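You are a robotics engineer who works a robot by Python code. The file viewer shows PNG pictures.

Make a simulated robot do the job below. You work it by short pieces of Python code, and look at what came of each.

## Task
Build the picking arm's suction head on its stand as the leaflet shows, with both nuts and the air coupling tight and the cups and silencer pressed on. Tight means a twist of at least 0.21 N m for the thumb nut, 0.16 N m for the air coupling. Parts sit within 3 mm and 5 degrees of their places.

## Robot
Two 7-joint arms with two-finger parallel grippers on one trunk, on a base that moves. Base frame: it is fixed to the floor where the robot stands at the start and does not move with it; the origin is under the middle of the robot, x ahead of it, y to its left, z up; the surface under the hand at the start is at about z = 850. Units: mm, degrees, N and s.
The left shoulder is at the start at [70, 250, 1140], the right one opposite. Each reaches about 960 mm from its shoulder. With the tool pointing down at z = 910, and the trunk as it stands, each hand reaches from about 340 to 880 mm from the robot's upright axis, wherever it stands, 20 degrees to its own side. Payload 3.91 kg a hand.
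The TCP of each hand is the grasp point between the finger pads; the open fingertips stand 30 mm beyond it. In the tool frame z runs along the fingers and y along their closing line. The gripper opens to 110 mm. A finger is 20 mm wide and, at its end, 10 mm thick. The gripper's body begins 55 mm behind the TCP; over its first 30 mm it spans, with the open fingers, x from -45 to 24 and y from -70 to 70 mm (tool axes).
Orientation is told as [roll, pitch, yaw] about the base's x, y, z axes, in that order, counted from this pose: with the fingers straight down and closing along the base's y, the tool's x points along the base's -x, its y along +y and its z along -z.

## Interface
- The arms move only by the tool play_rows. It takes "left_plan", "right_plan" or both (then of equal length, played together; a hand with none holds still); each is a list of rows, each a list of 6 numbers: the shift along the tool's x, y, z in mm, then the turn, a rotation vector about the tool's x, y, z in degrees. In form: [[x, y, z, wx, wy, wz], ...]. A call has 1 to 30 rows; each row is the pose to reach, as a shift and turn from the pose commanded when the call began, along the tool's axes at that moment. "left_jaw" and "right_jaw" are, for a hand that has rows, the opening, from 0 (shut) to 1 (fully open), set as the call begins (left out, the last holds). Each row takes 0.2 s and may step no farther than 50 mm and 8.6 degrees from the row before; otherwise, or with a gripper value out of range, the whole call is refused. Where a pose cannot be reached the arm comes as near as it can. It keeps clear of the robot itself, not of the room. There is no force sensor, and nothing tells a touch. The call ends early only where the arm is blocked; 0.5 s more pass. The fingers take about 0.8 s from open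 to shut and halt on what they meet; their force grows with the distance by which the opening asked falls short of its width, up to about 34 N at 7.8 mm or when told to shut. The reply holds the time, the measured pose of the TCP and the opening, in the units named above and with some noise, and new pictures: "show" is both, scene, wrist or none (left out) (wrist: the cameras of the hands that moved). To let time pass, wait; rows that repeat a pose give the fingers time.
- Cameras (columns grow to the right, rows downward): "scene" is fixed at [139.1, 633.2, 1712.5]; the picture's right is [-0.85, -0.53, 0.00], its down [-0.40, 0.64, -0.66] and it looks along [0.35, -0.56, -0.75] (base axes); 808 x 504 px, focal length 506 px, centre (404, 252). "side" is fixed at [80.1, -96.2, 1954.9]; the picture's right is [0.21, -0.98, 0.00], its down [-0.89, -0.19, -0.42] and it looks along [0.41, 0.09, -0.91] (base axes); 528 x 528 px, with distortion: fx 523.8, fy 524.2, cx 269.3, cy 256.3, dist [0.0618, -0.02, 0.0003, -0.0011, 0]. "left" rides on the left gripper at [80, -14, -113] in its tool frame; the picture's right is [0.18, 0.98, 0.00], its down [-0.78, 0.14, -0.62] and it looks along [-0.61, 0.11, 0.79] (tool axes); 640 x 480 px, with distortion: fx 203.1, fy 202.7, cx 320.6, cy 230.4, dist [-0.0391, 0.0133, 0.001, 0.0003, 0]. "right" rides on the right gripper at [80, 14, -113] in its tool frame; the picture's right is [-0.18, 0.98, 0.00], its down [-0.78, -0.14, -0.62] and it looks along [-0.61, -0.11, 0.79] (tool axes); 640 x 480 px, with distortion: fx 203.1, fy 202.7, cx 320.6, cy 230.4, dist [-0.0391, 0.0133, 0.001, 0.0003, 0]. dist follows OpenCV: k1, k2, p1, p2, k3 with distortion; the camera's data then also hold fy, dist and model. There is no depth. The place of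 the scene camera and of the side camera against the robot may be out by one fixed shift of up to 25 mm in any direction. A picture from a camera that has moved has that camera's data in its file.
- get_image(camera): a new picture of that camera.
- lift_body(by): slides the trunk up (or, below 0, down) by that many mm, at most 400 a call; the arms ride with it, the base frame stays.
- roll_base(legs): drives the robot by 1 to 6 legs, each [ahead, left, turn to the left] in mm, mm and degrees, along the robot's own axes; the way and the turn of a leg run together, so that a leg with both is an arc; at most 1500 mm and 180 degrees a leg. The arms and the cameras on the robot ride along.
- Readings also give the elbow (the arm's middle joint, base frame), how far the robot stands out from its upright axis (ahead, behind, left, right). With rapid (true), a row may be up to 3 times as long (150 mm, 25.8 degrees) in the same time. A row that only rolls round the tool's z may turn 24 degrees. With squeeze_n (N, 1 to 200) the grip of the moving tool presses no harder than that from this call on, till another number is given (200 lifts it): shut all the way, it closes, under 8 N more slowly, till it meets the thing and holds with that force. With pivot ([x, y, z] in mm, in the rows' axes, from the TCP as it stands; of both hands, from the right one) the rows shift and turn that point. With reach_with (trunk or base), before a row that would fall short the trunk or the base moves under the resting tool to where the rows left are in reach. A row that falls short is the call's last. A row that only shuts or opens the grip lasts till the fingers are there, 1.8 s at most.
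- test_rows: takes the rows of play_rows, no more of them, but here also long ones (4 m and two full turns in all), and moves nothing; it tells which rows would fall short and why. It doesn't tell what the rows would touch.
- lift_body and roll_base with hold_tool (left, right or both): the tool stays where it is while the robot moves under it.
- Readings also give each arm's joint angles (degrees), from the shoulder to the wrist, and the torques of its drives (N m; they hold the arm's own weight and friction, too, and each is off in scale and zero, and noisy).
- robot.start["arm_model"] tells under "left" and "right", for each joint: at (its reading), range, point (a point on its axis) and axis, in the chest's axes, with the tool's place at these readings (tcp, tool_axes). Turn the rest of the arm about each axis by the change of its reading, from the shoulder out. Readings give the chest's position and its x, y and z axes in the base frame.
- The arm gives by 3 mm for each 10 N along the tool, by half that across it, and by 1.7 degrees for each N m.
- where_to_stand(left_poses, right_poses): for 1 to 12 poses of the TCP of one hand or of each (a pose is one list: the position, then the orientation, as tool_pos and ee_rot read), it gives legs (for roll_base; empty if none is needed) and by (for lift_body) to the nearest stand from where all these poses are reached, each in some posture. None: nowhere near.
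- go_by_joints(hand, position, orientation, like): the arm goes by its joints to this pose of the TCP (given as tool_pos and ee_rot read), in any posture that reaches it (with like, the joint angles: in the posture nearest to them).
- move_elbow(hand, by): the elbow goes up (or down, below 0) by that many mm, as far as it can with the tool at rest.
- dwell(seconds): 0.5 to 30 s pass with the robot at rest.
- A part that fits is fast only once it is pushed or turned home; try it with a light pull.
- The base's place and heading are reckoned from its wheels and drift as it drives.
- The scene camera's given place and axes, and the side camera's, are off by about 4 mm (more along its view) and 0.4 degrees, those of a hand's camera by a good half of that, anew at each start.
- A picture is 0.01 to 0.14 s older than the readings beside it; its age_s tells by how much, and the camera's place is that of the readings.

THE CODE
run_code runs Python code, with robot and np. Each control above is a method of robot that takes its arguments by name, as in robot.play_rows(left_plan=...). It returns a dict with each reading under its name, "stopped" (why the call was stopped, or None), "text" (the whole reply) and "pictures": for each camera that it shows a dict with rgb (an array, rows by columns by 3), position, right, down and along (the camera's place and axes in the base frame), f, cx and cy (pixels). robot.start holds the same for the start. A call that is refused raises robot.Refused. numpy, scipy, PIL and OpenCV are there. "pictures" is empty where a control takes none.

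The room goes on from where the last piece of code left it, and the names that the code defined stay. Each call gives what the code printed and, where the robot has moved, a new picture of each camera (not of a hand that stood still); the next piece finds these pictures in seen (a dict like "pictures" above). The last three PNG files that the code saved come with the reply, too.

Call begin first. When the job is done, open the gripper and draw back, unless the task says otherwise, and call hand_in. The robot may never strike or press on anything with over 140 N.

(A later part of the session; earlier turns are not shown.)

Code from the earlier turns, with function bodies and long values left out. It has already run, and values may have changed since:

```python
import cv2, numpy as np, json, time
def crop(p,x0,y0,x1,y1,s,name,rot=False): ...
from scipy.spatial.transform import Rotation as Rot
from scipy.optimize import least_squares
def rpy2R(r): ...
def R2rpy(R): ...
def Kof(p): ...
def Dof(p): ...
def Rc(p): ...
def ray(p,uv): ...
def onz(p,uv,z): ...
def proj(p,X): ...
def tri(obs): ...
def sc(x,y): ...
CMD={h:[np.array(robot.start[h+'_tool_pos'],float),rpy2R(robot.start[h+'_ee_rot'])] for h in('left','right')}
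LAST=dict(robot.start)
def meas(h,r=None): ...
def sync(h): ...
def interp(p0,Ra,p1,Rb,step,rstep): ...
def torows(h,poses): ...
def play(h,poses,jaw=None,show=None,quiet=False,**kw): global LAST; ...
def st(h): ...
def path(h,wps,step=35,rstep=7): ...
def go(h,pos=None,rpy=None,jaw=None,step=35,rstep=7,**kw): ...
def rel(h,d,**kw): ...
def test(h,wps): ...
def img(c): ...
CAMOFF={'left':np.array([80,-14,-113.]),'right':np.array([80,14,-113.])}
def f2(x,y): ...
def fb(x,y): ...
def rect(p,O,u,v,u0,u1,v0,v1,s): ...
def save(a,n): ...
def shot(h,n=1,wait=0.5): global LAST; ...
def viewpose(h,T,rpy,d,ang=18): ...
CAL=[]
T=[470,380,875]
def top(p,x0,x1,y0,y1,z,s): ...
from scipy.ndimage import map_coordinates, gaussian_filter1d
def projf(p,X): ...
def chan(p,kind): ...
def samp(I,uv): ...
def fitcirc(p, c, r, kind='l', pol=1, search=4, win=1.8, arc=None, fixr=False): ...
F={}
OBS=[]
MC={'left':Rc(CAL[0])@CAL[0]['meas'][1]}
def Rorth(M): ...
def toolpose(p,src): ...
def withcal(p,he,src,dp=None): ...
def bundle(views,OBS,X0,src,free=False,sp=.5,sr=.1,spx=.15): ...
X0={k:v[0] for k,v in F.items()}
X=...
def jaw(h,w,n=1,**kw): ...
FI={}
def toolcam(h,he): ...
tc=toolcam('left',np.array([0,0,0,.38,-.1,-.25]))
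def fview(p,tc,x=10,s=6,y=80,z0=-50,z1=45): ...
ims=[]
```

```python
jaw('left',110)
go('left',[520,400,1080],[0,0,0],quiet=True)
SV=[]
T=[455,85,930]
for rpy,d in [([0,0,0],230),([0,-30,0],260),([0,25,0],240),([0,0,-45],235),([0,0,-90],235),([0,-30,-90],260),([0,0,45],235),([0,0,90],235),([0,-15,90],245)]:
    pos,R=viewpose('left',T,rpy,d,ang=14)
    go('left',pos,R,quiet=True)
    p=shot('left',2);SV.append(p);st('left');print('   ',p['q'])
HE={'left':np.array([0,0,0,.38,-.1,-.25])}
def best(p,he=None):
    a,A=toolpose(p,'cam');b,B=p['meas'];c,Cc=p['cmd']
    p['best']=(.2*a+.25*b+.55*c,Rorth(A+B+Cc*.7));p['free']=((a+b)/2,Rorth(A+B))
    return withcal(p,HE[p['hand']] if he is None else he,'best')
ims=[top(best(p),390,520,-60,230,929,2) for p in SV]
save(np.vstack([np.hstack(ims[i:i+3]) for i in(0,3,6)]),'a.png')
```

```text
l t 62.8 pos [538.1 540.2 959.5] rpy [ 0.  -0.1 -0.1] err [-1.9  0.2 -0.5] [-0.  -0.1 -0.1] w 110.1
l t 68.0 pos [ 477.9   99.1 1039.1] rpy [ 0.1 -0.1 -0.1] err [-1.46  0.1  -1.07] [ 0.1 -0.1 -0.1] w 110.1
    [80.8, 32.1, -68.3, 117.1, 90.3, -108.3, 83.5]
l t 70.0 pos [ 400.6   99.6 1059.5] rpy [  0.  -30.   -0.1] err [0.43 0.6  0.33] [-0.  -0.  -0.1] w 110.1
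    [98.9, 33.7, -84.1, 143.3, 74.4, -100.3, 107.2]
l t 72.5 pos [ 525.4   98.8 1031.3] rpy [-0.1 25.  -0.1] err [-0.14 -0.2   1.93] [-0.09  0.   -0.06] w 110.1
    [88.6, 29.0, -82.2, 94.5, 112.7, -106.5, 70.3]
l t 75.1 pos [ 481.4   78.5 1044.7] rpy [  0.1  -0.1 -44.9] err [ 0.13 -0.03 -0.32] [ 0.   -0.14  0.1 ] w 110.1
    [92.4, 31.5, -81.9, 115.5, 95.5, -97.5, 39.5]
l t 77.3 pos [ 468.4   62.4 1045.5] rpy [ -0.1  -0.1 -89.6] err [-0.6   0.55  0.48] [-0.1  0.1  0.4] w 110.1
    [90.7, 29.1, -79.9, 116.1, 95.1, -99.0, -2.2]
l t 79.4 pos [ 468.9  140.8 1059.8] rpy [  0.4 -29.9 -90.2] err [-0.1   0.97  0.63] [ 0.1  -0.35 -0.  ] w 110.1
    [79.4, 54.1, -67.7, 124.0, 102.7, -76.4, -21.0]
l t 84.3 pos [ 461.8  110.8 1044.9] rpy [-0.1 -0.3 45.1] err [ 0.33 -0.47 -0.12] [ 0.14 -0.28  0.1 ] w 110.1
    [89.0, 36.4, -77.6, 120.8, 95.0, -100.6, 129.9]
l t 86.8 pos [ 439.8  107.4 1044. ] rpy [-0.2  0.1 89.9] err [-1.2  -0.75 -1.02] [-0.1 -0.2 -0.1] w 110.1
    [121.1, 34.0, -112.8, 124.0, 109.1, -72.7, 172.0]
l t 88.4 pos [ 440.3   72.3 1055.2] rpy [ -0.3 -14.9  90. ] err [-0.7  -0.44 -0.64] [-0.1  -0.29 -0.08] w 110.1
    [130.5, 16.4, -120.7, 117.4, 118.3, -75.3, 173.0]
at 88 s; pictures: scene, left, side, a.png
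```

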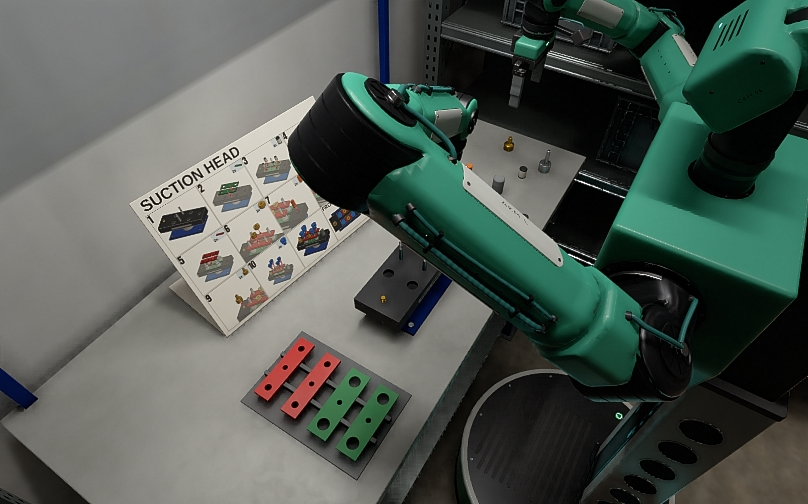

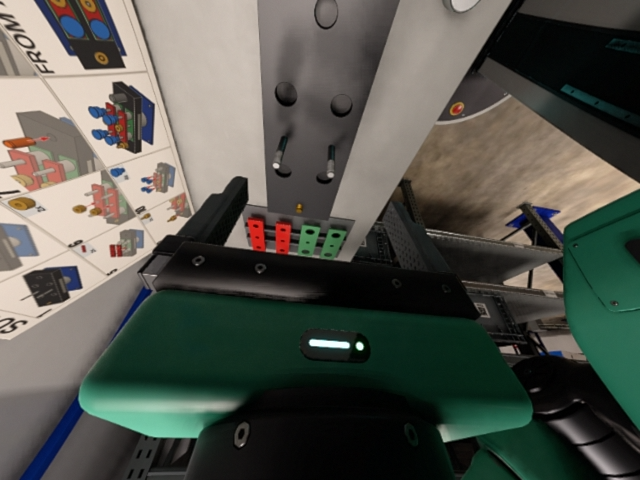

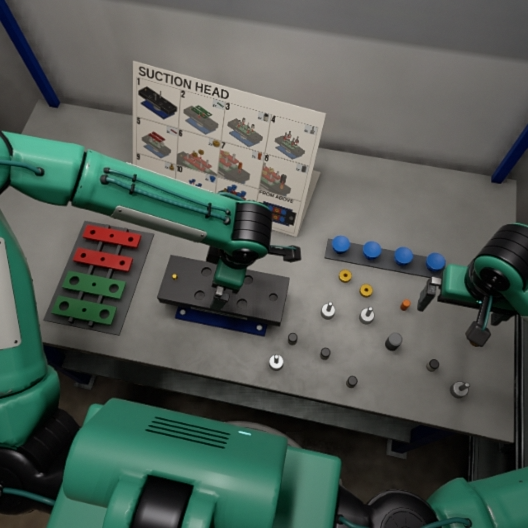

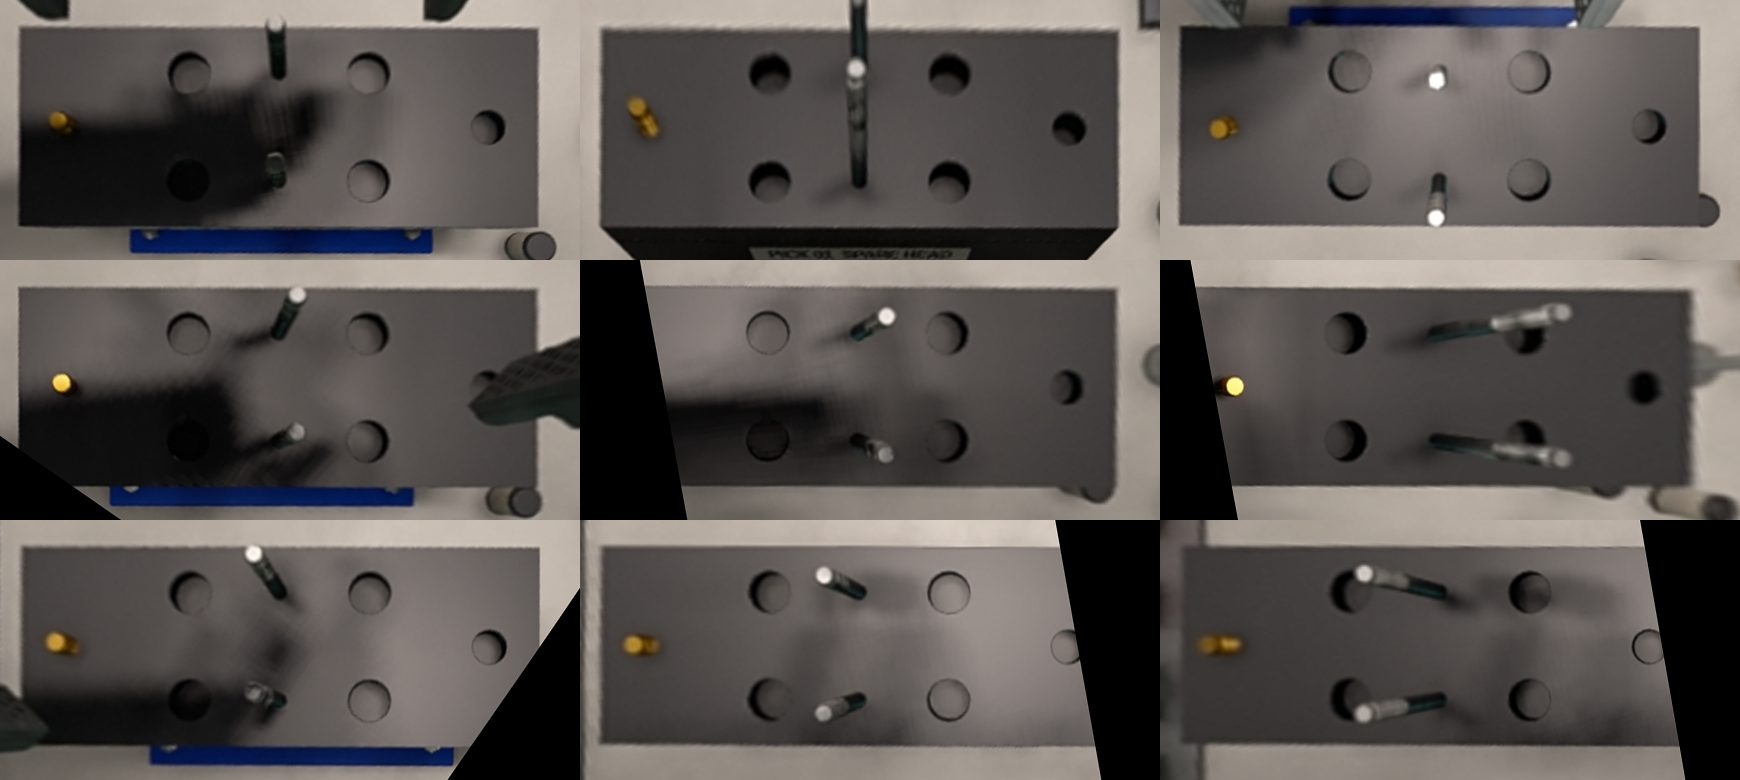

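```python
def circ(c,r,n=36,a0=0,a1=360):
    th=np.radians(np.linspace(a0,a1,n,endpoint=False));D=np.stack([np.cos(th),np.sin(th),0*th],-1)
    return np.array(c,float)+r*D,np.stack([-D[:,1],D[:,0],0*th],-1)
def seg(a,b,n):
    a=np.array(a,float);b=np.array(b,float);t=(np.arange(n)+.5)/n
    return a+(b-a)*t[:,None],np.tile((b-a)/np.linalg.norm(b-a),(n,1))
def cat(L): return np.vstack([l[0] for l in L]),np.vstack([l[1] for l in L])
def boxm(hx,hy,z=0,nx=14,ny=36):
    return [seg([hx,-hy,z],[hx,hy,z],ny),seg([hx,hy,z],[-hx,hy,z],nx),seg([-hx,hy,z],[-hx,-hy,z],ny),seg([-hx,-hy,z],[hx,-hy,z],nx)]
def standm(d):
    hx,hy,px,py,r,ny,rn=d
    return cat(boxm(hx,hy)+[circ([a*px,b*py,0],r,30) for a in(1,-1) for b in(1,-1)]+[circ([0,-ny,0],rn,24)])
def Rz(a): return Rot.from_euler('z',a,degrees=True).as_matrix()
def edges(p,X,T,win=2.5,thr=2.5,I=None,mask=None):
    uv=projf(p,X);t=projf(p,X+T*.2)-uv;t/=np.linalg.norm(t,axis=1)[:,None];n=np.stack([t[:,1],-t[:,0]],-1)
    s=np.arange(-win-.5,win+.51,.1)
    A=p['rgb'].astype('f4') if I is None else I[...,None].astype('f4')
    v=np.stack([np.mean([samp(A[...,c],uv[:,None]+n[:,None]*s[None,:,None]+t[:,None]*o) for o in(-.7,0,.7)],0) for c in range(A.shape[2])],-1)
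    ok=~np.isnan(v).any((1,2))
    g=np.sqrt((gaussian_filter1d(np.nan_to_num(v),4,axis=1,order=1,mode='nearest')**2).mean(-1))*10
    k=g.argmax(1);ok&=(k>4)&(k<len(s)-5)&(g.max(1)>thr)
    if mask is not None:
        ii=np.clip(uv.round().astype(int),0,[639,479]);ok&=~mask[ii[:,1],ii[:,0]]
    return uv+n*s[k][:,None],n,ok
def handmask(h,w,he=None):
    tc=toolcam(h,HE[h] if he is None else he);m=np.zeros((480,640),'u1')
    def bx(x,y,z):
        Q=np.array([[a,b,c] for a in x for b in y for c in z],float);cv2.fillConvexPoly(m,cv2.convexHull(projf(tc,Q).round().astype('i4')),1)
    for s in(1,-1):
        bx([-10,10],[s*w/2,s*(w/2+10)],[0,30]);bx([-10,10],[s*w/2,s*(w/2+14)],[-56,0])
    Q=projf(tc,np.array([[10,y,-47] for y in np.linspace(-75,75,9)]))
    cv2.fillPoly(m,[np.vstack([Q,[[639,Q[-1,1]],[639,479],[0,479],[0,Q[0,1]]]]).round().astype('i4')],1)
    return cv2.dilate(m,np.ones((3,3),'u1'))>0
SD=np.array([49.5,130,27,45,10.5,105,8.2]);SP=np.array([456.5,91,929,0.])
def standpts(SP,SD):
    X,T=standm(SD);R=Rz(SP[3]);return X@R.T+SP[:3],T@R.T
def joint(h,SVs,PV=[],POBS=[],SP=SP,SD=SD,fixstand=False,he0=None,wins=(3,2,1.5)):
    keys=sorted(set(o[1] for o in POBS));ki={k:i for i,k in enumerate(keys)}
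    byv=[([ki[o[1]] for o in POBS if o[0]==v],np.array([o[2] for o in POBS if o[0]==v])) for v in range(len(PV))]
    V=SVs+PV
    for p in V: best(p)
    x0=np.concatenate([HE[h] if he0 is None else he0,SP,SD,np.zeros(6*len(V)),np.array([X[k] for k in keys]).ravel()]);x=x0.copy()
    o1=17;o2=17+6*len(V)
    for win in wins:
        E=[]
        for i,p in enumerate(SVs):
            Xs,Ts=standpts(x[6:10],x[10:17]);E.append(edges(withcal(p,x[:6],'best',x[o1+6*i:o1+6*i+6]),Xs,Ts,win,mask=handmask(h,p['w'])))
        def f(x):
            Xs,_=standpts(x[6:10],x[10:17]);dp=x[o1:o2].reshape(-1,6);res=[]
            for i,p in enumerate(SVs):
                e,n,ok=E[i];res.append(((projf(withcal(p,x[:6],'best',dp[i]),Xs[ok])-e[ok])*n[ok]).sum(1)/.2)
            XX=x[o2:].reshape(-1,3)
            for v,(idx,uv) in enumerate(byv): res.append((projf(withcal(PV[v],x[:6],'best',dp[len(SVs)+v]),XX[idx])-uv).ravel()/.08)
            r1=np.concatenate(res);r1=np.sign(r1)*np.sqrt(np.log1p(r1**2))
            pr=[x[:6]/np.array([2,2,2,.3,.3,.3]),(dp/np.array([.35]*3+[.07]*3)).ravel()]
            if fixstand: pr.append((x[6:17]-x0[6:17])/fixstand)
            return np.concatenate([r1]+pr)
        s=least_squares(f,x,max_nfev=15);x=s.x
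    sd=np.sqrt(np.diag(np.linalg.inv(s.jac.T@s.jac)))
    print('he',x[:6],sd[:6]);print('SP',x[6:10],sd[6:10]);print('SD',x[10:17]);print('dp rms',x[o1:o2].reshape(-1,6).std(0))
    for p,d in zip(V,x[o1:o2].reshape(-1,6)): p['dp']=d
    return x[:6],x[6:10],x[10:17],dict(zip(keys,x[o2:].reshape(-1,3)))
t0=time.time()
he,SP1,SD1,X1=joint('left',SV,CAL,OBS)
print(time.time()-t0);print(X1)
for p in SV: print(p['dp'])
```

```text
he [-0.12  0.07  1.97  0.53 -0.1  -0.29] [0.39 0.2  1.33 0.03 0.07 0.08]
SP [457.15  90.95 927.76  -0.23] [0.14 0.14 0.37 0.1 ]
SD [ 49.75 129.47  26.77  44.62  10.69 104.16   8.69]
dp rms [0.23 0.21 0.24 0.03 0.02 0.04]
22.456947326660156
{(0, 0): array([547.33, 425.2 , 876.3 ]), (0, 1): array([546.97, 380.33, 876.68]), (0, 2): array([547.03, 335.57, 876.02]), (1, 0): array([487.4 , 425.46, 876.81]), (1, 1): array([487.29, 380.59, 876.39]), (1, 2): array([487.2 , 335.73, 876.44]), (2, 0): array([427.78, 425.72, 870.66]), (2, 1): array([427.65, 380.76, 870.8 ]), (2, 2): array([427.48, 336.  , 871.01]), (3, 0): array([368.  , 425.88, 870.91]), (3, 1): array([367.89, 381.02, 870.92]), (3, 2): array([367.74, 336.21, 870.83])}
[-0.02 -0.15 -0.15 -0.02  0.01 -0.02]
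[-0.46  0.38 -0.2  -0.03 -0.05 -0.05]
[-0.23  0.2  -0.21 -0.02 -0.04 -0.02]
[ 0.09 -0.3   0.19  0.07 -0.    0.02]
[ 0.09 -0.04 -0.23 -0.05 -0.01  0.06]
[ 0.17 -0.18  0.42  0.04 -0.07  0.01]
[ 0.08  0.12  0.04  0.01 -0.    0.02]
[ 0.2  -0.15  0.04  0.03 -0.01  0.02]
[ 0.09  0.11  0.1  -0.   -0.   -0.02]
at 88 s; pictures: none, as the robot has not moved
```

```python
HE['left']=np.array([-0.1,0.07,1.2,.52,-.1,-.29]);SP=SP1.copy();SD=SD1.copy()
go('left',[480,250,1060],[0,0,0],quiet=True);go('left',[480,420,1050],[0,0,0]);print(LAST['left_joint angles'],LAST['left_elbow'])
RV=[]
go('right',[450,-150,1080],[0,0,0])
for rpy,d in [([0,0,0],230),([0,-30,0],260),([0,25,0],240),([0,0,-45],235),([0,0,-80],235),([0,0,45],235),([0,0,90],235),([0,-30,90],260),([0,20,90],240)]:
    pos,R=viewpose('right',[455,85,930],rpy,d,ang=14)
    go('right',pos,R,quiet=True)
    p=shot('right',2);RV.append(p);st('right');print('   ',p['q'])
MC['right']=Rorth(np.mean([Rc(p)@p['meas'][1] for p in RV],0));print(np.round(MC['right'],4).tolist())
HE['right']=np.zeros(6)
ims=[top(best(p),390,520,-60,230,928,2) for p in RV]
save(np.vstack([np.hstack(ims[i:i+3]) for i in(0,3,6)]),'a.png')
```

```text
l t 93.1 pos [ 480.6  420.7 1047.1] rpy [-0.1  0.1  0. ] err [ 0.6  0.7 -2.9] [-0.1  0.1  0. ] w 110.1
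[129.7, 74.6, -124.0, 115.1, 100.9, -89.9, 37.5] [173.8, 630.7, 1236.2]
r t 95.3 pos [ 450.2 -148.1 1081.6] rpy [0.  0.1 0.1] err [0.2 1.9 1.6] [-0.   0.1  0.1] w 110.0
r t 97.8 pos [ 480.2   72.4 1043.6] rpy [0.  0.1 0.1] err [0.84 1.4  3.43] [-0.   0.1  0.1] w 110.0
    [93.8, 9.8, -83.8, 100.9, 95.0, -95.9, 91.6]
r t 99.8 pos [ 400.6   72.3 1061.4] rpy [ -0.2 -30.2   0. ] err [0.43 1.3  2.23] [-0.17 -0.2  -0.1 ] w 110.0
    [102.8, 4.8, -88.6, 123.6, 75.2, -99.5, 117.5]
r t 102.4 pos [ 526.1   72.7 1032.1] rpy [ 0.1 25.   0.1] err [0.56 1.7  2.73] [0.09 0.   0.06] w 110.0
    [87.4, 6.0, -80.8, 78.6, 110.0, -104.8, 76.9]
r t 105.5 pos [ 460.5   59.4 1046.5] rpy [  0.   -0.1 -44.9] err [-0.97  0.67  1.48] [-0.07 -0.07  0.1 ] w 110.0
    [99.2, 11.8, -89.0, 105.4, 99.3, -90.3, 138.6]
r t 107.8 pos [ 445.1   60.7 1047.2] rpy [ -0.2  -0.2 -79.9] err [-0.13  0.93  2.18] [-0.23  0.16  0.1 ] w 110.0
    [113.8, 10.1, -102.7, 107.5, 110.4, -75.9, 172.0]
r t 112.2 pos [ 481.4   92.1 1048.1] rpy [ 0.   0.3 44.8] err [0.13 0.63 3.08] [-0.21  0.21 -0.2 ] w 110.0
    [102.9, 7.0, -92.7, 97.9, 102.4, -87.3, 45.6]
r t 114.6 pos [ 468.6  109.9 1047.4] rpy [-0.2  0.1 90. ] err [-0.4   1.75  2.38] [-0.1 -0.2  0. ] w 110.0
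    [100.9, 4.7, -90.2, 97.7, 100.6, -89.2, 2.9]
r t 116.5 pos [ 468.    31.  1061.7] rpy [ -0.1 -29.8  89.8] err [-1.    0.83  2.53] [-0.2  -0.09 -0.25] w 110.0
    [91.0, 29.4, -80.7, 116.5, 96.2, -68.6, -2.6]
r t 119.1 pos [ 468.1  149.  1036.3] rpy [-0.1 20.3 90. ] err [-0.9   2.39  1.16] [-0.3  -0.09  0.03] w 110.0
    [104.0, -10.6, -96.6, 81.6, 105.0, -103.3, 0.7]
[[-0.1784, 0.984, -0.0007], [-0.7756, -0.1411, -0.6153], [-0.6055, -0.1092, 0.7883]]
at 119 s; pictures: scene, right, left, side, a.png
```

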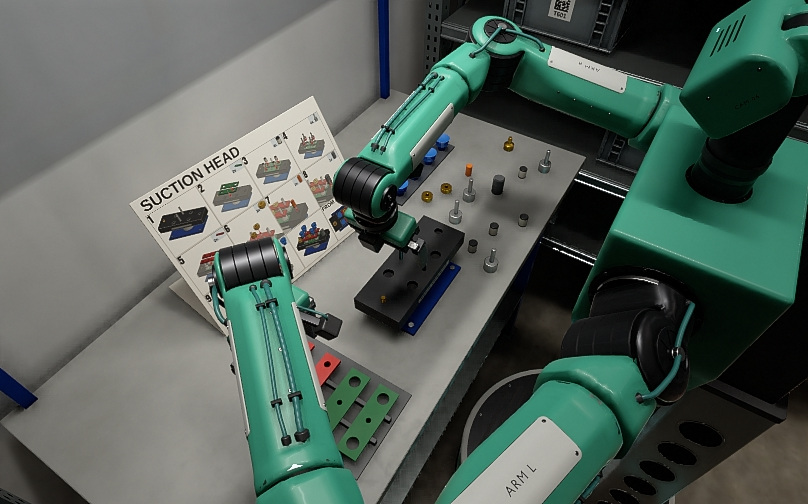

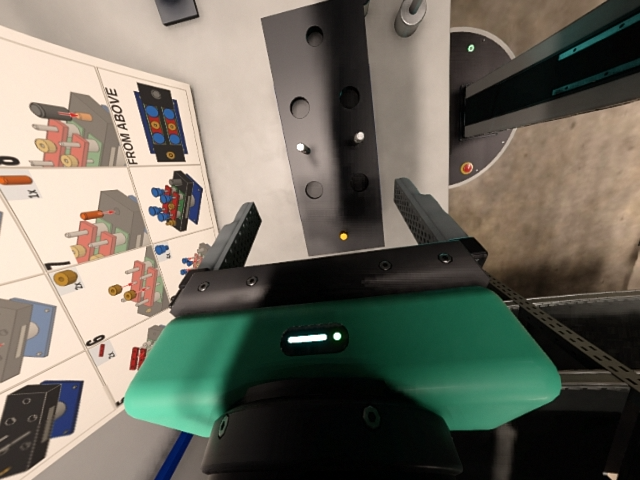

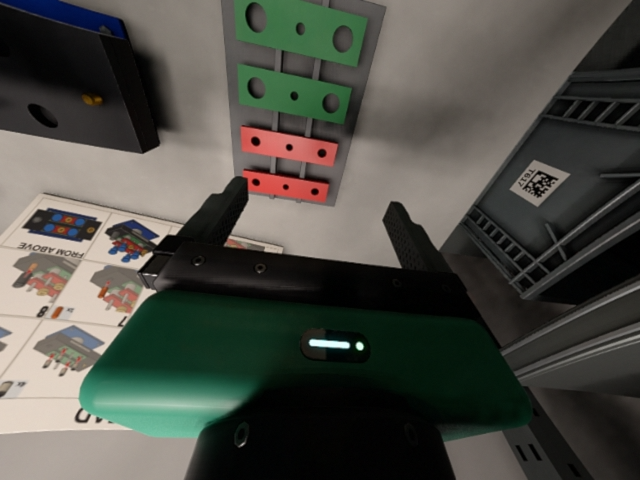

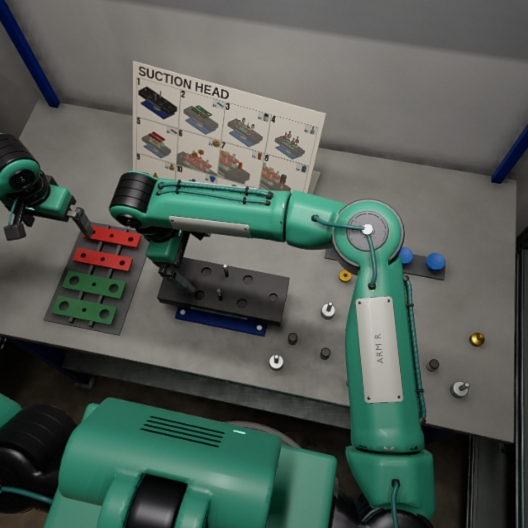

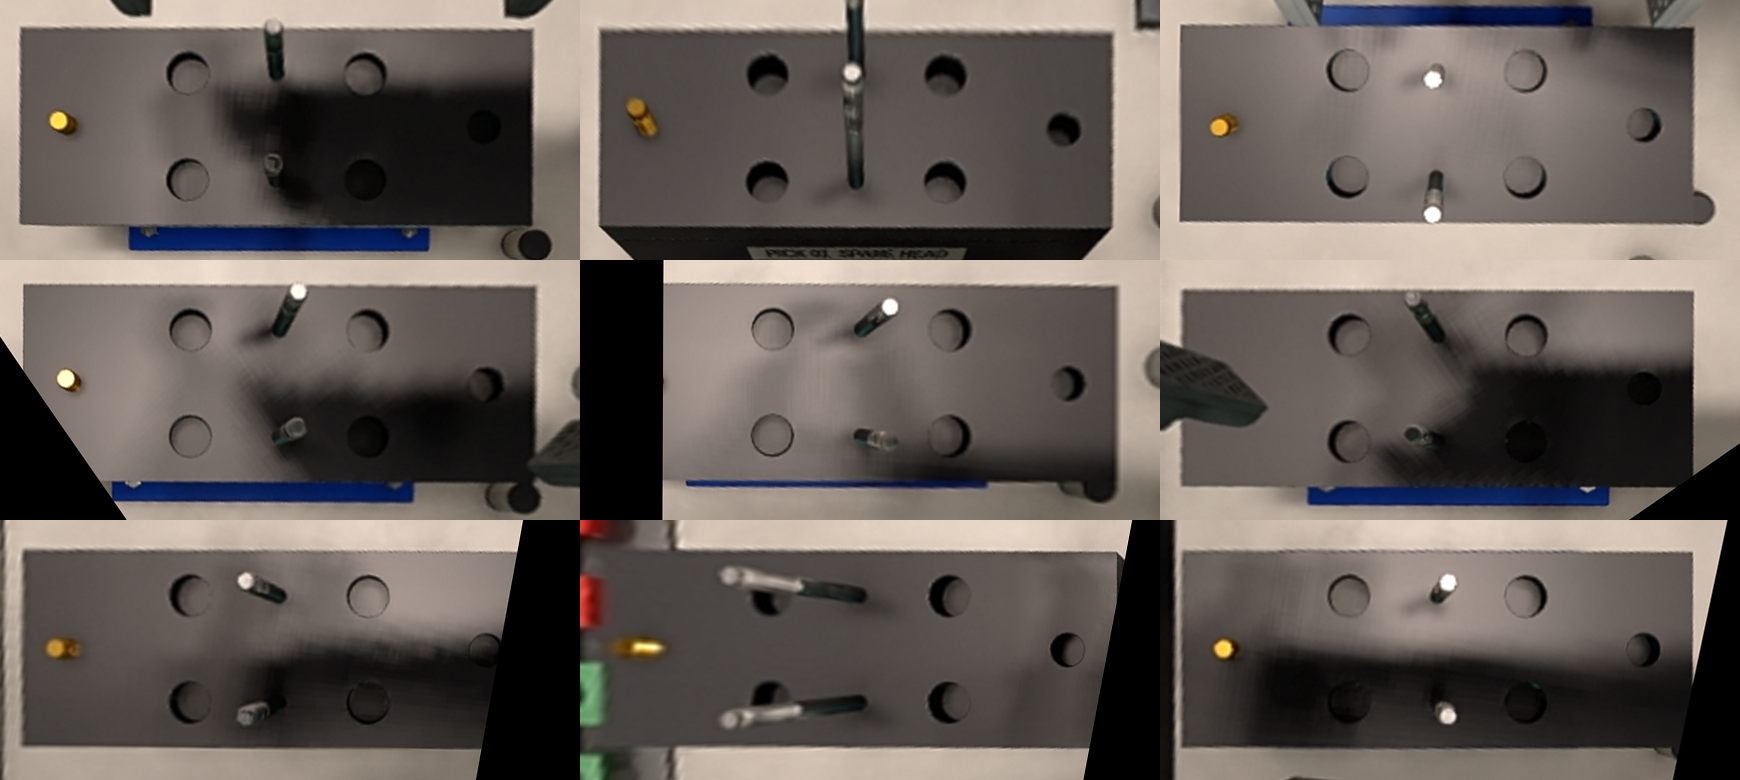

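```python
def fixcmd(h,views):
    for p in views: best(p)
    dr=np.mean([Rot.from_matrix(p['free'][1]@p['cmd'][1].T).as_rotvec() for p in views],0);G=Rot.from_rotvec(dr).as_matrix()
    d=np.array([p['free'][0]-G@p['cmd'][0] for p in views]);t=d.mean(0)
    print(h,'rot',np.degrees(dr),'shift at hand',G@CMD[h][0]+t-CMD[h][0],'sd',d.std(0))
    for p in views: p['cmd']=(G@p['cmd'][0]+t,G@p['cmd'][1])
    CMD[h]=[G@CMD[h][0]+t,G@CMD[h][1]]
fixcmd('left',CAL+SV);fixcmd('right',RV)
he,SP1,SD1,X1=joint('left',SV,CAL,OBS,wins=(2,1.5))
her,SPr,SDr,_=joint('right',RV,wins=(4,2,1.5))
for p in RV: print(p['dp'])
print(X1)
```

```text
left rot [-0.08 -0.14  0.05] shift at hand [-0.92  0.1  -0.04] sd [0.42 0.76 0.5 ]
right rot [-0.13 -0.02 -0.01] shift at hand [-0.19  1.55  1.69] sd [0.74 0.51 0.5 ]
he [-0.18 -0.01  2.06  0.53 -0.11 -0.3 ] [0.39 0.2  1.33 0.03 0.07 0.08]
SP [456.87  90.96 927.96  -0.21] [0.14 0.14 0.37 0.1 ]
SD [ 49.73 129.43  26.76  44.61  10.68 104.13   8.68]
dp rms [0.23 0.2  0.23 0.03 0.02 0.03]
he [ 0.32 -1.82  0.5  -0.1  -0.07  0.08] [0.43 0.23 1.66 0.03 0.07 0.08]
SP [456.86  90.97 926.99  -0.08] [0.15 0.16 0.4  0.1 ]
SD [ 49.62 129.06  26.72  44.48  10.71 104.12   8.59]
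dp rms [0.18 0.2  0.3  0.06 0.06 0.07]
[ 0.4  -0.04 -0.03 -0.09 -0.03 -0.09]
[ 0.15 -0.25 -0.2  -0.03 -0.16  0.02]
[-0.04 -0.16 -0.44  0.03 -0.02  0.06]
[-0.13  0.25  0.06  0.05 -0.02  0.03]
[-0.15  0.29  0.16  0.02  0.01  0.08]
[ 0.12  0.21  0.49 -0.07  0.01 -0.11]
[-0.13  0.11 -0.48  0.04  0.03  0.05]
[-0.2  -0.22  0.2  -0.08  0.03  0.04]
[-0.01 -0.18  0.24 -0.09  0.   -0.08]
{(0, 0): array([546.96, 425.17, 876.31]), (0, 1): array([546.63, 380.3 , 876.69]), (0, 2): array([546.67, 335.55, 876.09]), (1, 0): array([487.04, 425.42, 876.84]), (1, 1): array([486.96, 380.55, 876.37]), (1, 2): array([486.87, 335.71, 876.44]), (2, 0): array([427.45, 425.65, 870.6 ]), (2, 1): array([427.34, 380.7 , 870.76]), (2, 2): array([427.19, 335.95, 870.97]), (3, 0): array([367.68, 425.8 , 870.8 ]), (3, 1): array([367.59, 380.94, 870.83]), (3, 2): array([367.46, 336.14, 870.75])}
at 119 s; pictures: none, as the robot has not moved
```

```python
HE['left']=np.array([-0.15,0,1.3,.53,-.11,-.3]);HE['right']=np.array([.3,-1.8,.3,-.1,-.07,.08])
SP=np.array([456.86,90.97,927.2,-.15]);SD=np.array([49.7,129.3,26.9,44.8,10.7,104.6,8.6])
go('right',[450,-50,1060],[0,0,20],quiet=True)
PVr=[]
for pos,rpy in [([420,-130,990],[0,0,0]),([420,-350,990],[0,0,0]),([560,-350,1000],[0,0,0]),([560,-200,1000],[0,0,0]),([470,-250,1000],[0,0,-70]),([470,-250,1000],[0,0,70])]:
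    go('right',pos,rpy,quiet=True);p=shot('right',2);PVr.append(p);st('right');print(p['q'])
ims=[top(best(p),300,680,-480,20,852,1.5) for p in PVr]
save(np.vstack([np.hstack(ims[i:i+2]) for i in(0,2,4)]),'a.png')
crop(PVr[0],100,0,560,260,3,'b.png',True);crop(PVr[2],100,0,560,260,3,'c.png',True)
```

```text
r t 124.3 pos [ 419.2 -130.7  989.6] rpy [-0.1  0.1 -0.1] err [-0.8 -0.7 -0.4] [-0.1  0.1 -0.1] w 110.0
[105.4, 40.5, -104.1, 129.5, 96.5, -79.5, 87.0]
r t 127.4 pos [ 419.7 -349.9  988.8] rpy [0.  0.1 0. ] err [-0.3  0.1 -1.2] [-0.   0.1  0. ] w 110.0
[109.8, 76.3, -108.4, 130.2, 94.1, -87.6, 53.1]
r t 129.4 pos [ 560.1 -350.5 1000.2] rpy [ 0.1  0.1 -0.1] err [ 0.1 -0.5  0.2] [ 0.1  0.1 -0.1] w 110.0
[106.1, 60.9, -106.1, 105.7, 96.9, -85.9, 43.5]
r t 131.7 pos [ 559.7 -200.9  998.7] rpy [ 0.   0.1 -0.1] err [-0.3 -0.9 -1.3] [ 0.   0.1 -0.1] w 110.0
[104.9, 44.1, -104.7, 107.3, 99.0, -82.8, 61.4]
r t 134.7 pos [ 470.1 -250.2  999.5] rpy [  0.2   0.2 -70. ] err [ 0.1 -0.2 -0.5] [ 0.26 -0.12 -0.  ] w 110.0
[109.8, 57.1, -108.8, 124.1, 97.7, -82.2, 134.7]
r t 139.5 pos [ 470.1 -249.8  999.1] rpy [ 0.  -0.1 69.9] err [ 0.1  0.2 -0.9] [ 0.09 -0.03 -0.1 ] w 110.0
[106.6, 57.5, -104.5, 124.0, 97.0, -84.5, -4.8]
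at 139 s; pictures: scene, right, side, a.png, b.png, c.png
```

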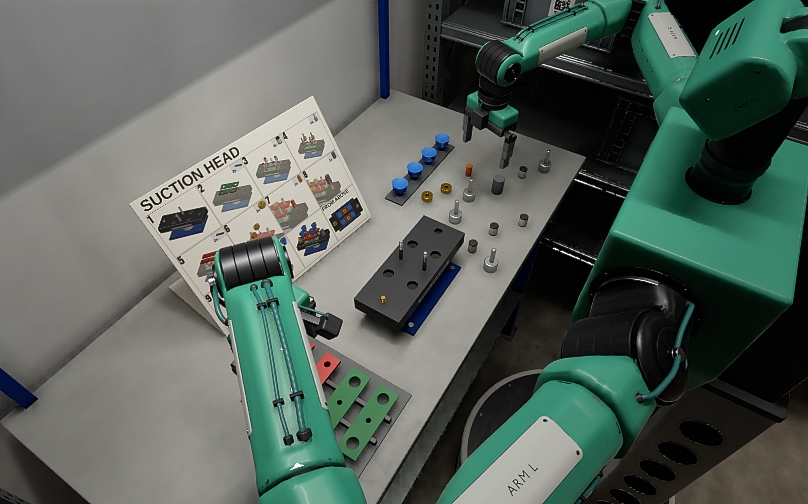

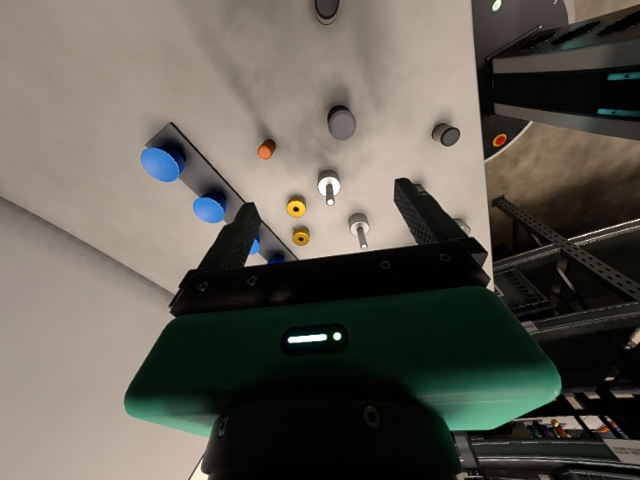

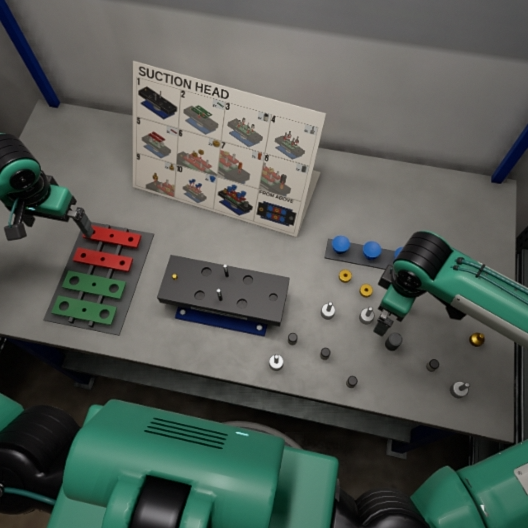

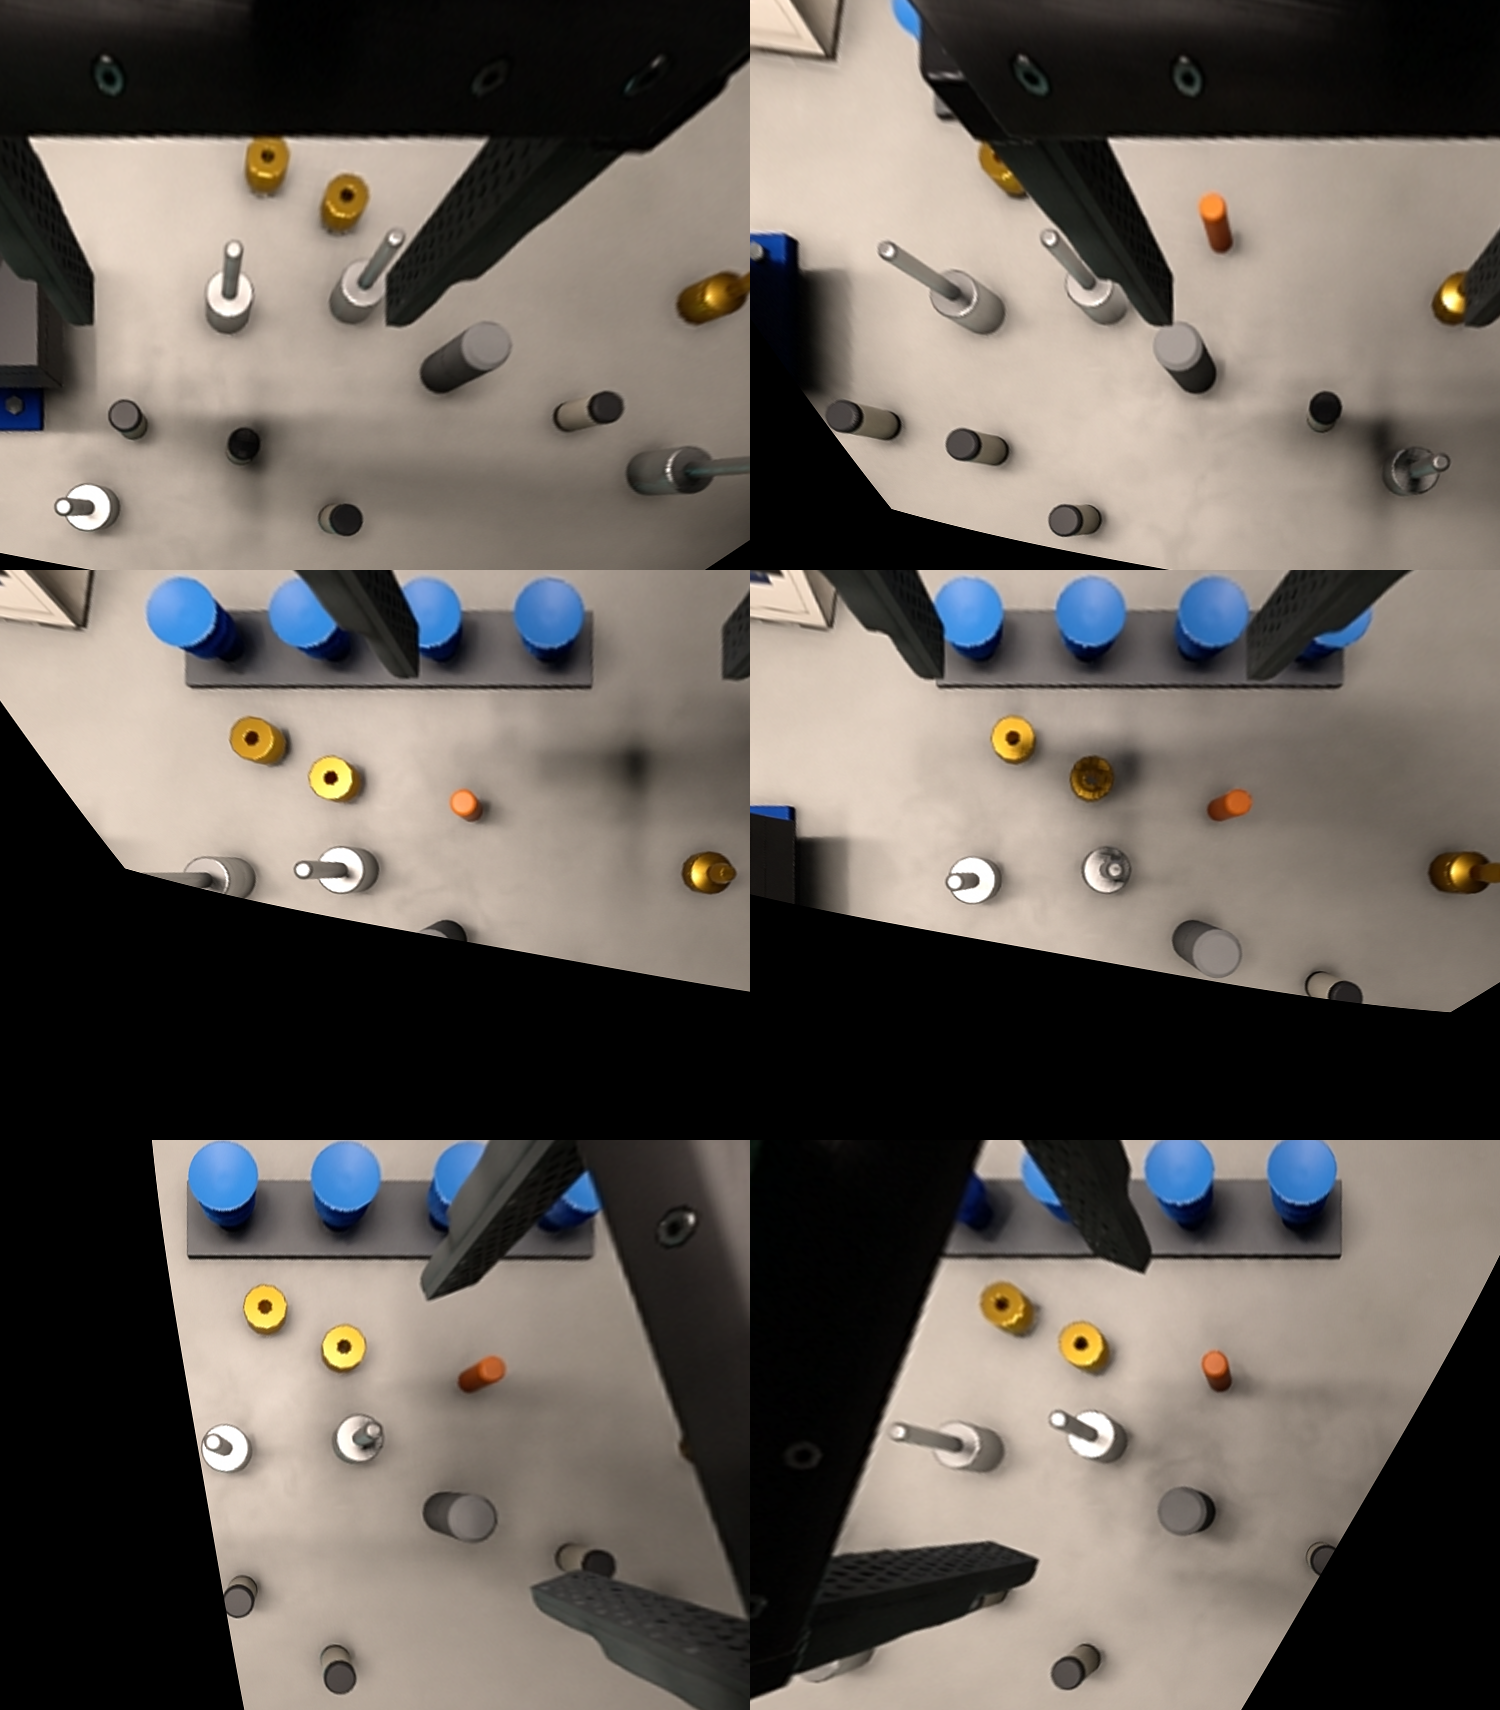

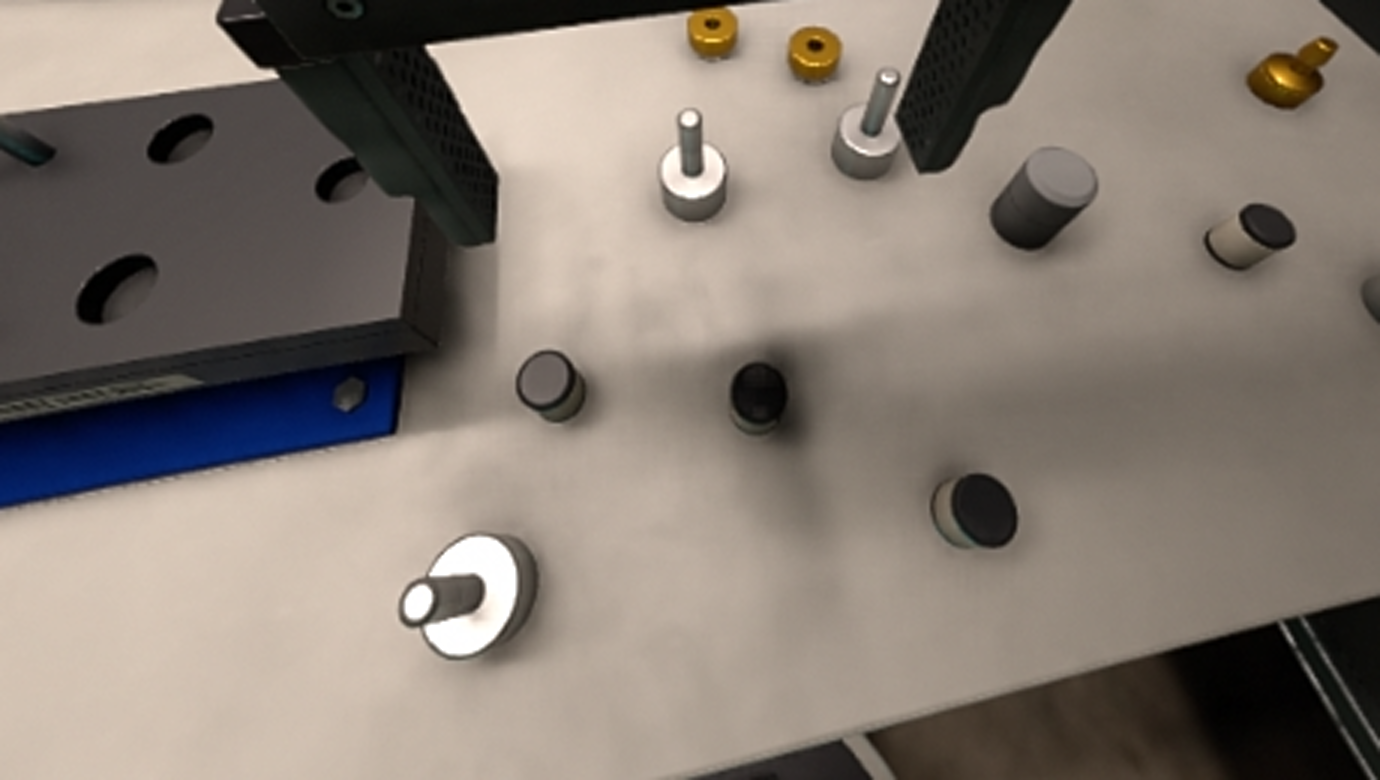

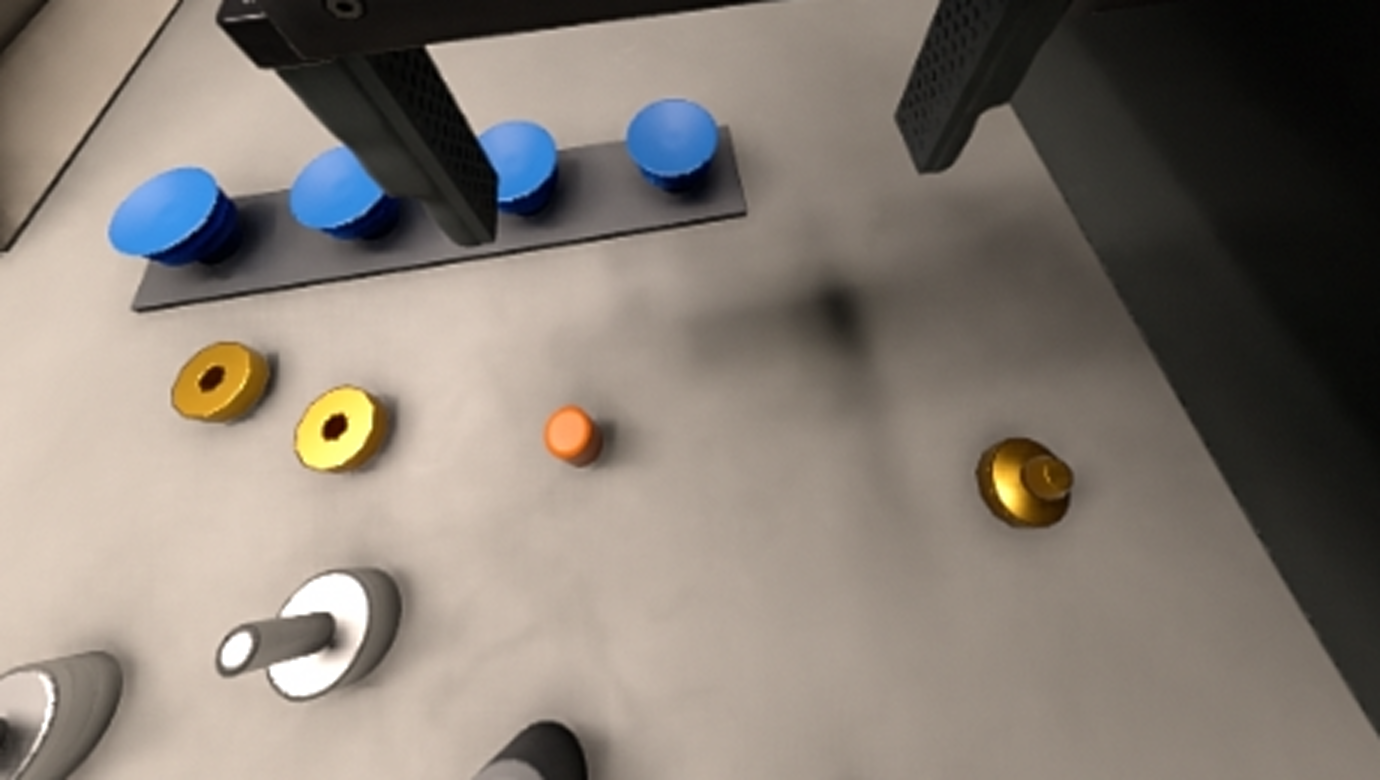

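```python
PB=[best(p) for p in PVr]
def mos(x,y):
    t=int(x//750)+2*int(y//570);return PB[t],projf(PB[t],[680-(y%570)/1.5,20-(x%750)/1.5,852])
D={'hA':[(233,249),(886,250),(955,882),(212,1443),(899,1432)],'hB':[(395,238),(1049,238),(302,870),(1114,870),(373,1434),(1057,1419)],
'f1':[(124,415),(843,416)],'f2':[(244,444),(963,444),(238,1601)],'f3':[(346,520),(1066,520),(340,1678),(1067,1673)],'f4':[(606,407),(1325,407),(599,1564)],
'sil':[(486,345),(1178,345),(1217,953),(473,1517),(1182,1511)],'n1':[(267,156),(251,738),(1012,738),(265,1307),(1001,1304)],'n2':[(347,194),(331,778),(1092,778),(344,1347),(1081,1343)],
'or':[(1213,207),(463,803),(1238,803),(492,1369),(1214,1364)],'c1':[(181,611),(969,611),(223,1175)],'c2':[(304,611),(1091,611),(346,1175)],'c3':[(426,611),(1213,611),(1180,1168)],'c4':[(549,611),(1302,1168)]}
TOP={}
for k,v in D.items():
    TOP[k],e=tri([mos(*q) for q in v]);print(k,TOP[k],e)
for k,q in(('hC',(63,507)),('hD',(1441,462))):
    TOP[k]=onz(*mos(*q),TOP['hA'][2]);print(k,TOP[k])
def fc(x,y): return (559-((x+.5)/3-.5),259-((y+.5)/3-.5))
TOP['cp'],e=tri([(PB[0],fc(1325,45)),(PB[2],fc(1050,476))]);print('cp',TOP['cp'],e)
print('strip',tri([mos(187,686),mos(187,1256)]),tri([mos(592,686),mos(592,1256),mos(1341,686),mos(1341,1256)]))
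# stud tips
RB=[withcal(p,np.array([0,0,0,0,0,0.]),'best') for p in RV];RB2=[withcal(p,HE['right'],'best',p['dp']) for p in RV]
def mos2(x,y):
    t=int(x//580)+3*int(y//260);return RB2[t],projf(RB[t],[520-(y%260)/2,230-(x%580)/2,928])
for k,v in {'far':[(273,27),(1433,79),(298,291),(890,307),(245,580),(731,575),(1448,582)],'near':[(273,163),(852,72),(1432,213),(296,427),(245,714),(731,719),(1446,713)],'stub':[(60,121),(636,107),(1219,126),(66,379),(56,648),(1223,649)]}.items():
    print(k,tri([mos2(*q) for q in v]))
```

```text
hA [ 473.44 -132.04  909.24] [0.92, 0.2, 0.38, 0.74, 0.41]
hB [ 479.47 -215.32  909.27] [0.72, 0.36, 0.62, 0.52, 2.18, 0.74]
f1 [397.53 -67.46 873.62] [0.31, 0.31]
f2 [ 379.92 -140.99  874.14] [0.53, 0.17, 0.55]
f3 [ 333.66 -203.06  874.4 ] [0.68, 0.7, 0.95, 0.53]
f4 [ 402.46 -361.01  874.27] [0.48, 0.06, 0.47]
sil [ 432.75 -276.13  890.63] [0.77, 0.41, 0.19, 0.76, 0.42]
n1 [ 563.5  -156.51  864.99] [0.63, 0.3, 0.19, 1.0, 0.41]
n2 [ 538.38 -207.02  865.31] [1.15, 0.6, 0.22, 0.92, 0.43]
or [ 519.99 -293.46  879.11] [0.51, 0.34, 0.35, 0.4, 0.82]
c1 [ 627.72 -134.82  889.39] [0.11, 0.09, 0.13]
c2 [ 627.93 -204.8   889.1 ] [0.1, 0.25, 0.26]
c3 [ 628.23 -274.44  888.95] [0.09, 0.19, 0.25]
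c4 [ 628.04 -344.5   889.34] [0.38, 0.38]
hC [341.49 -43.94 909.24]
hD [ 364.58 -417.08  909.24]
cp [ 478.19 -446.3   885.25] [0.18, 0.18]
strip (array([ 602.67, -104.67,  852.  ]), [0.0, 0.0]) (array([ 602.68, -374.35,  851.96]), [0.32, 0.29, 0.27, 0.34])
far (array([483.77,  90.29, 976.41]), [0.34, 0.17, 0.04, 0.32, 0.34, 0.15, 0.1])
near (array([430.52,  90.65, 975.7 ]), [0.52, 0.34, 0.16, 0.38, 0.51, 0.34, 0.69])
stub (array([457.09, 194.43, 936.13]), [0.5, 0.22, 0.46, 0.28, 0.25, 0.16])
at 139 s; pictures: none, as the robot has not moved
```

```python
def platem(kind):
    hx,ro,rc={'g':(20,10.6,4.5),'r':(16,6,4.5)}[kind]
    return cat(boxm(hx,65,0,10,36)+[circ([0,45,0],ro,30),circ([0,-45,0],ro,30),circ([0,0,0],rc,20)])
def posefit(p,model,t,R,prior=(3,3,3,2,2,2),wins=(4,2.5,1.5,1.2),mask=None,I=None,thr=2.5,sel=None):
    # pose of a model in the frame that p's camera is given in; prior in that frame's axes
    Xm,Tm=model;x=np.zeros(6);t=np.array(t,float)
    def W(x): Q=Rot.from_rotvec(x[3:],degrees=True).as_matrix()@R;return Xm@Q.T+t+x[:3],Tm@Q.T,Q
    for win in wins:
        Xs,Ts,_=W(x);e,n,ok=edges(p,Xs,Ts,win,thr,I=I,mask=mask)
        if sel is not None: ok&=sel
        def f(x):
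            r=((projf(p,W(x)[0][ok])-e[ok])*n[ok]).sum(1)/(.2 if win<2 else .6)
            return np.concatenate([np.sign(r)*np.sqrt(np.log1p(r*r)),x/np.array(prior)])
        s=least_squares(f,x);x=s.x
    r=((projf(p,W(x)[0][ok])-e[ok])*n[ok]).sum(1)
    return t+x[:3],W(x)[2],dict(n=int(ok.sum()),inl=int((abs(r)<.4).sum()),sd=np.sqrt(np.diag(np.linalg.inv(s.jac.T@s.jac))),X=W(x)[0])
def overlay(p,Xs,box=None,s=4,name='a.png',gam=.75):
    uvs=[projf(p,np.asarray(X,float).reshape(-1,3)) for X in Xs]
    if box is None:
        a=np.vstack(uvs);box=[int(max(0,a[:,0].min()-25)),int(max(0,a[:,1].min()-25)),int(min(640,a[:,0].max()+25)),int(min(480,a[:,1].max()+25))]
    x0,y0,x1,y1=box
    im=cv2.resize((255*(p['rgb'][y0:y1,x0:x1]/255.)**gam).astype('u1'),None,fx=s,fy=s,interpolation=cv2.INTER_CUBIC)
    for uv,col in zip(uvs,[(255,0,255),(0,255,255),(255,255,0),(0,255,0),(255,0,0)]*4):
        for u in uv: cv2.circle(im,(int(round((u[0]-x0+.5)*s-.5)),int(round((u[1]-y0+.5)*s-.5))),1,col,-1)
    im=np.ascontiguousarray(im[::-1,::-1])
    if name: save(im,name)
    return im
def eul(R): return Rot.from_matrix(R).as_euler('xyz',degrees=True)
YW=-.15
go('right',[450,-280,1030],[0,0,0],quiet=True)
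go('left',[367.6,380.95,980],[0,0,-90+YW],jaw=48,quiet=True)
go('left',[367.6,380.95,915])
p=best(shot('left',2))
t,R,inf=posefit(p,platem('g'),[367.6,380.95,870.7],Rz(YW),prior=(3,3,3,.3,.3,2),mask=handmask('left',p['w']))
print(t,eul(R),inf['n'],inf['inl'],inf['sd'],p['q']);overlay(p,[inf['X']]);
```

```text
l t 146.6 pos [367.1 380.8 912.5] rpy [  0.   -0.2 -90.1] err [-0.5  -0.15 -2.5 ] [-0.2   0.    0.05] w 48.3
[367.43 380.98 871.99] [ 0.01  0.01 -0.25] 161 147 [0.02 0.06 0.14 0.11 0.26 0.03] [111.6, 86.2, -123.6, 136.1, 82.2, -80.4, -40.0]
at 147 s; pictures: scene, right, left, side, a.png
```

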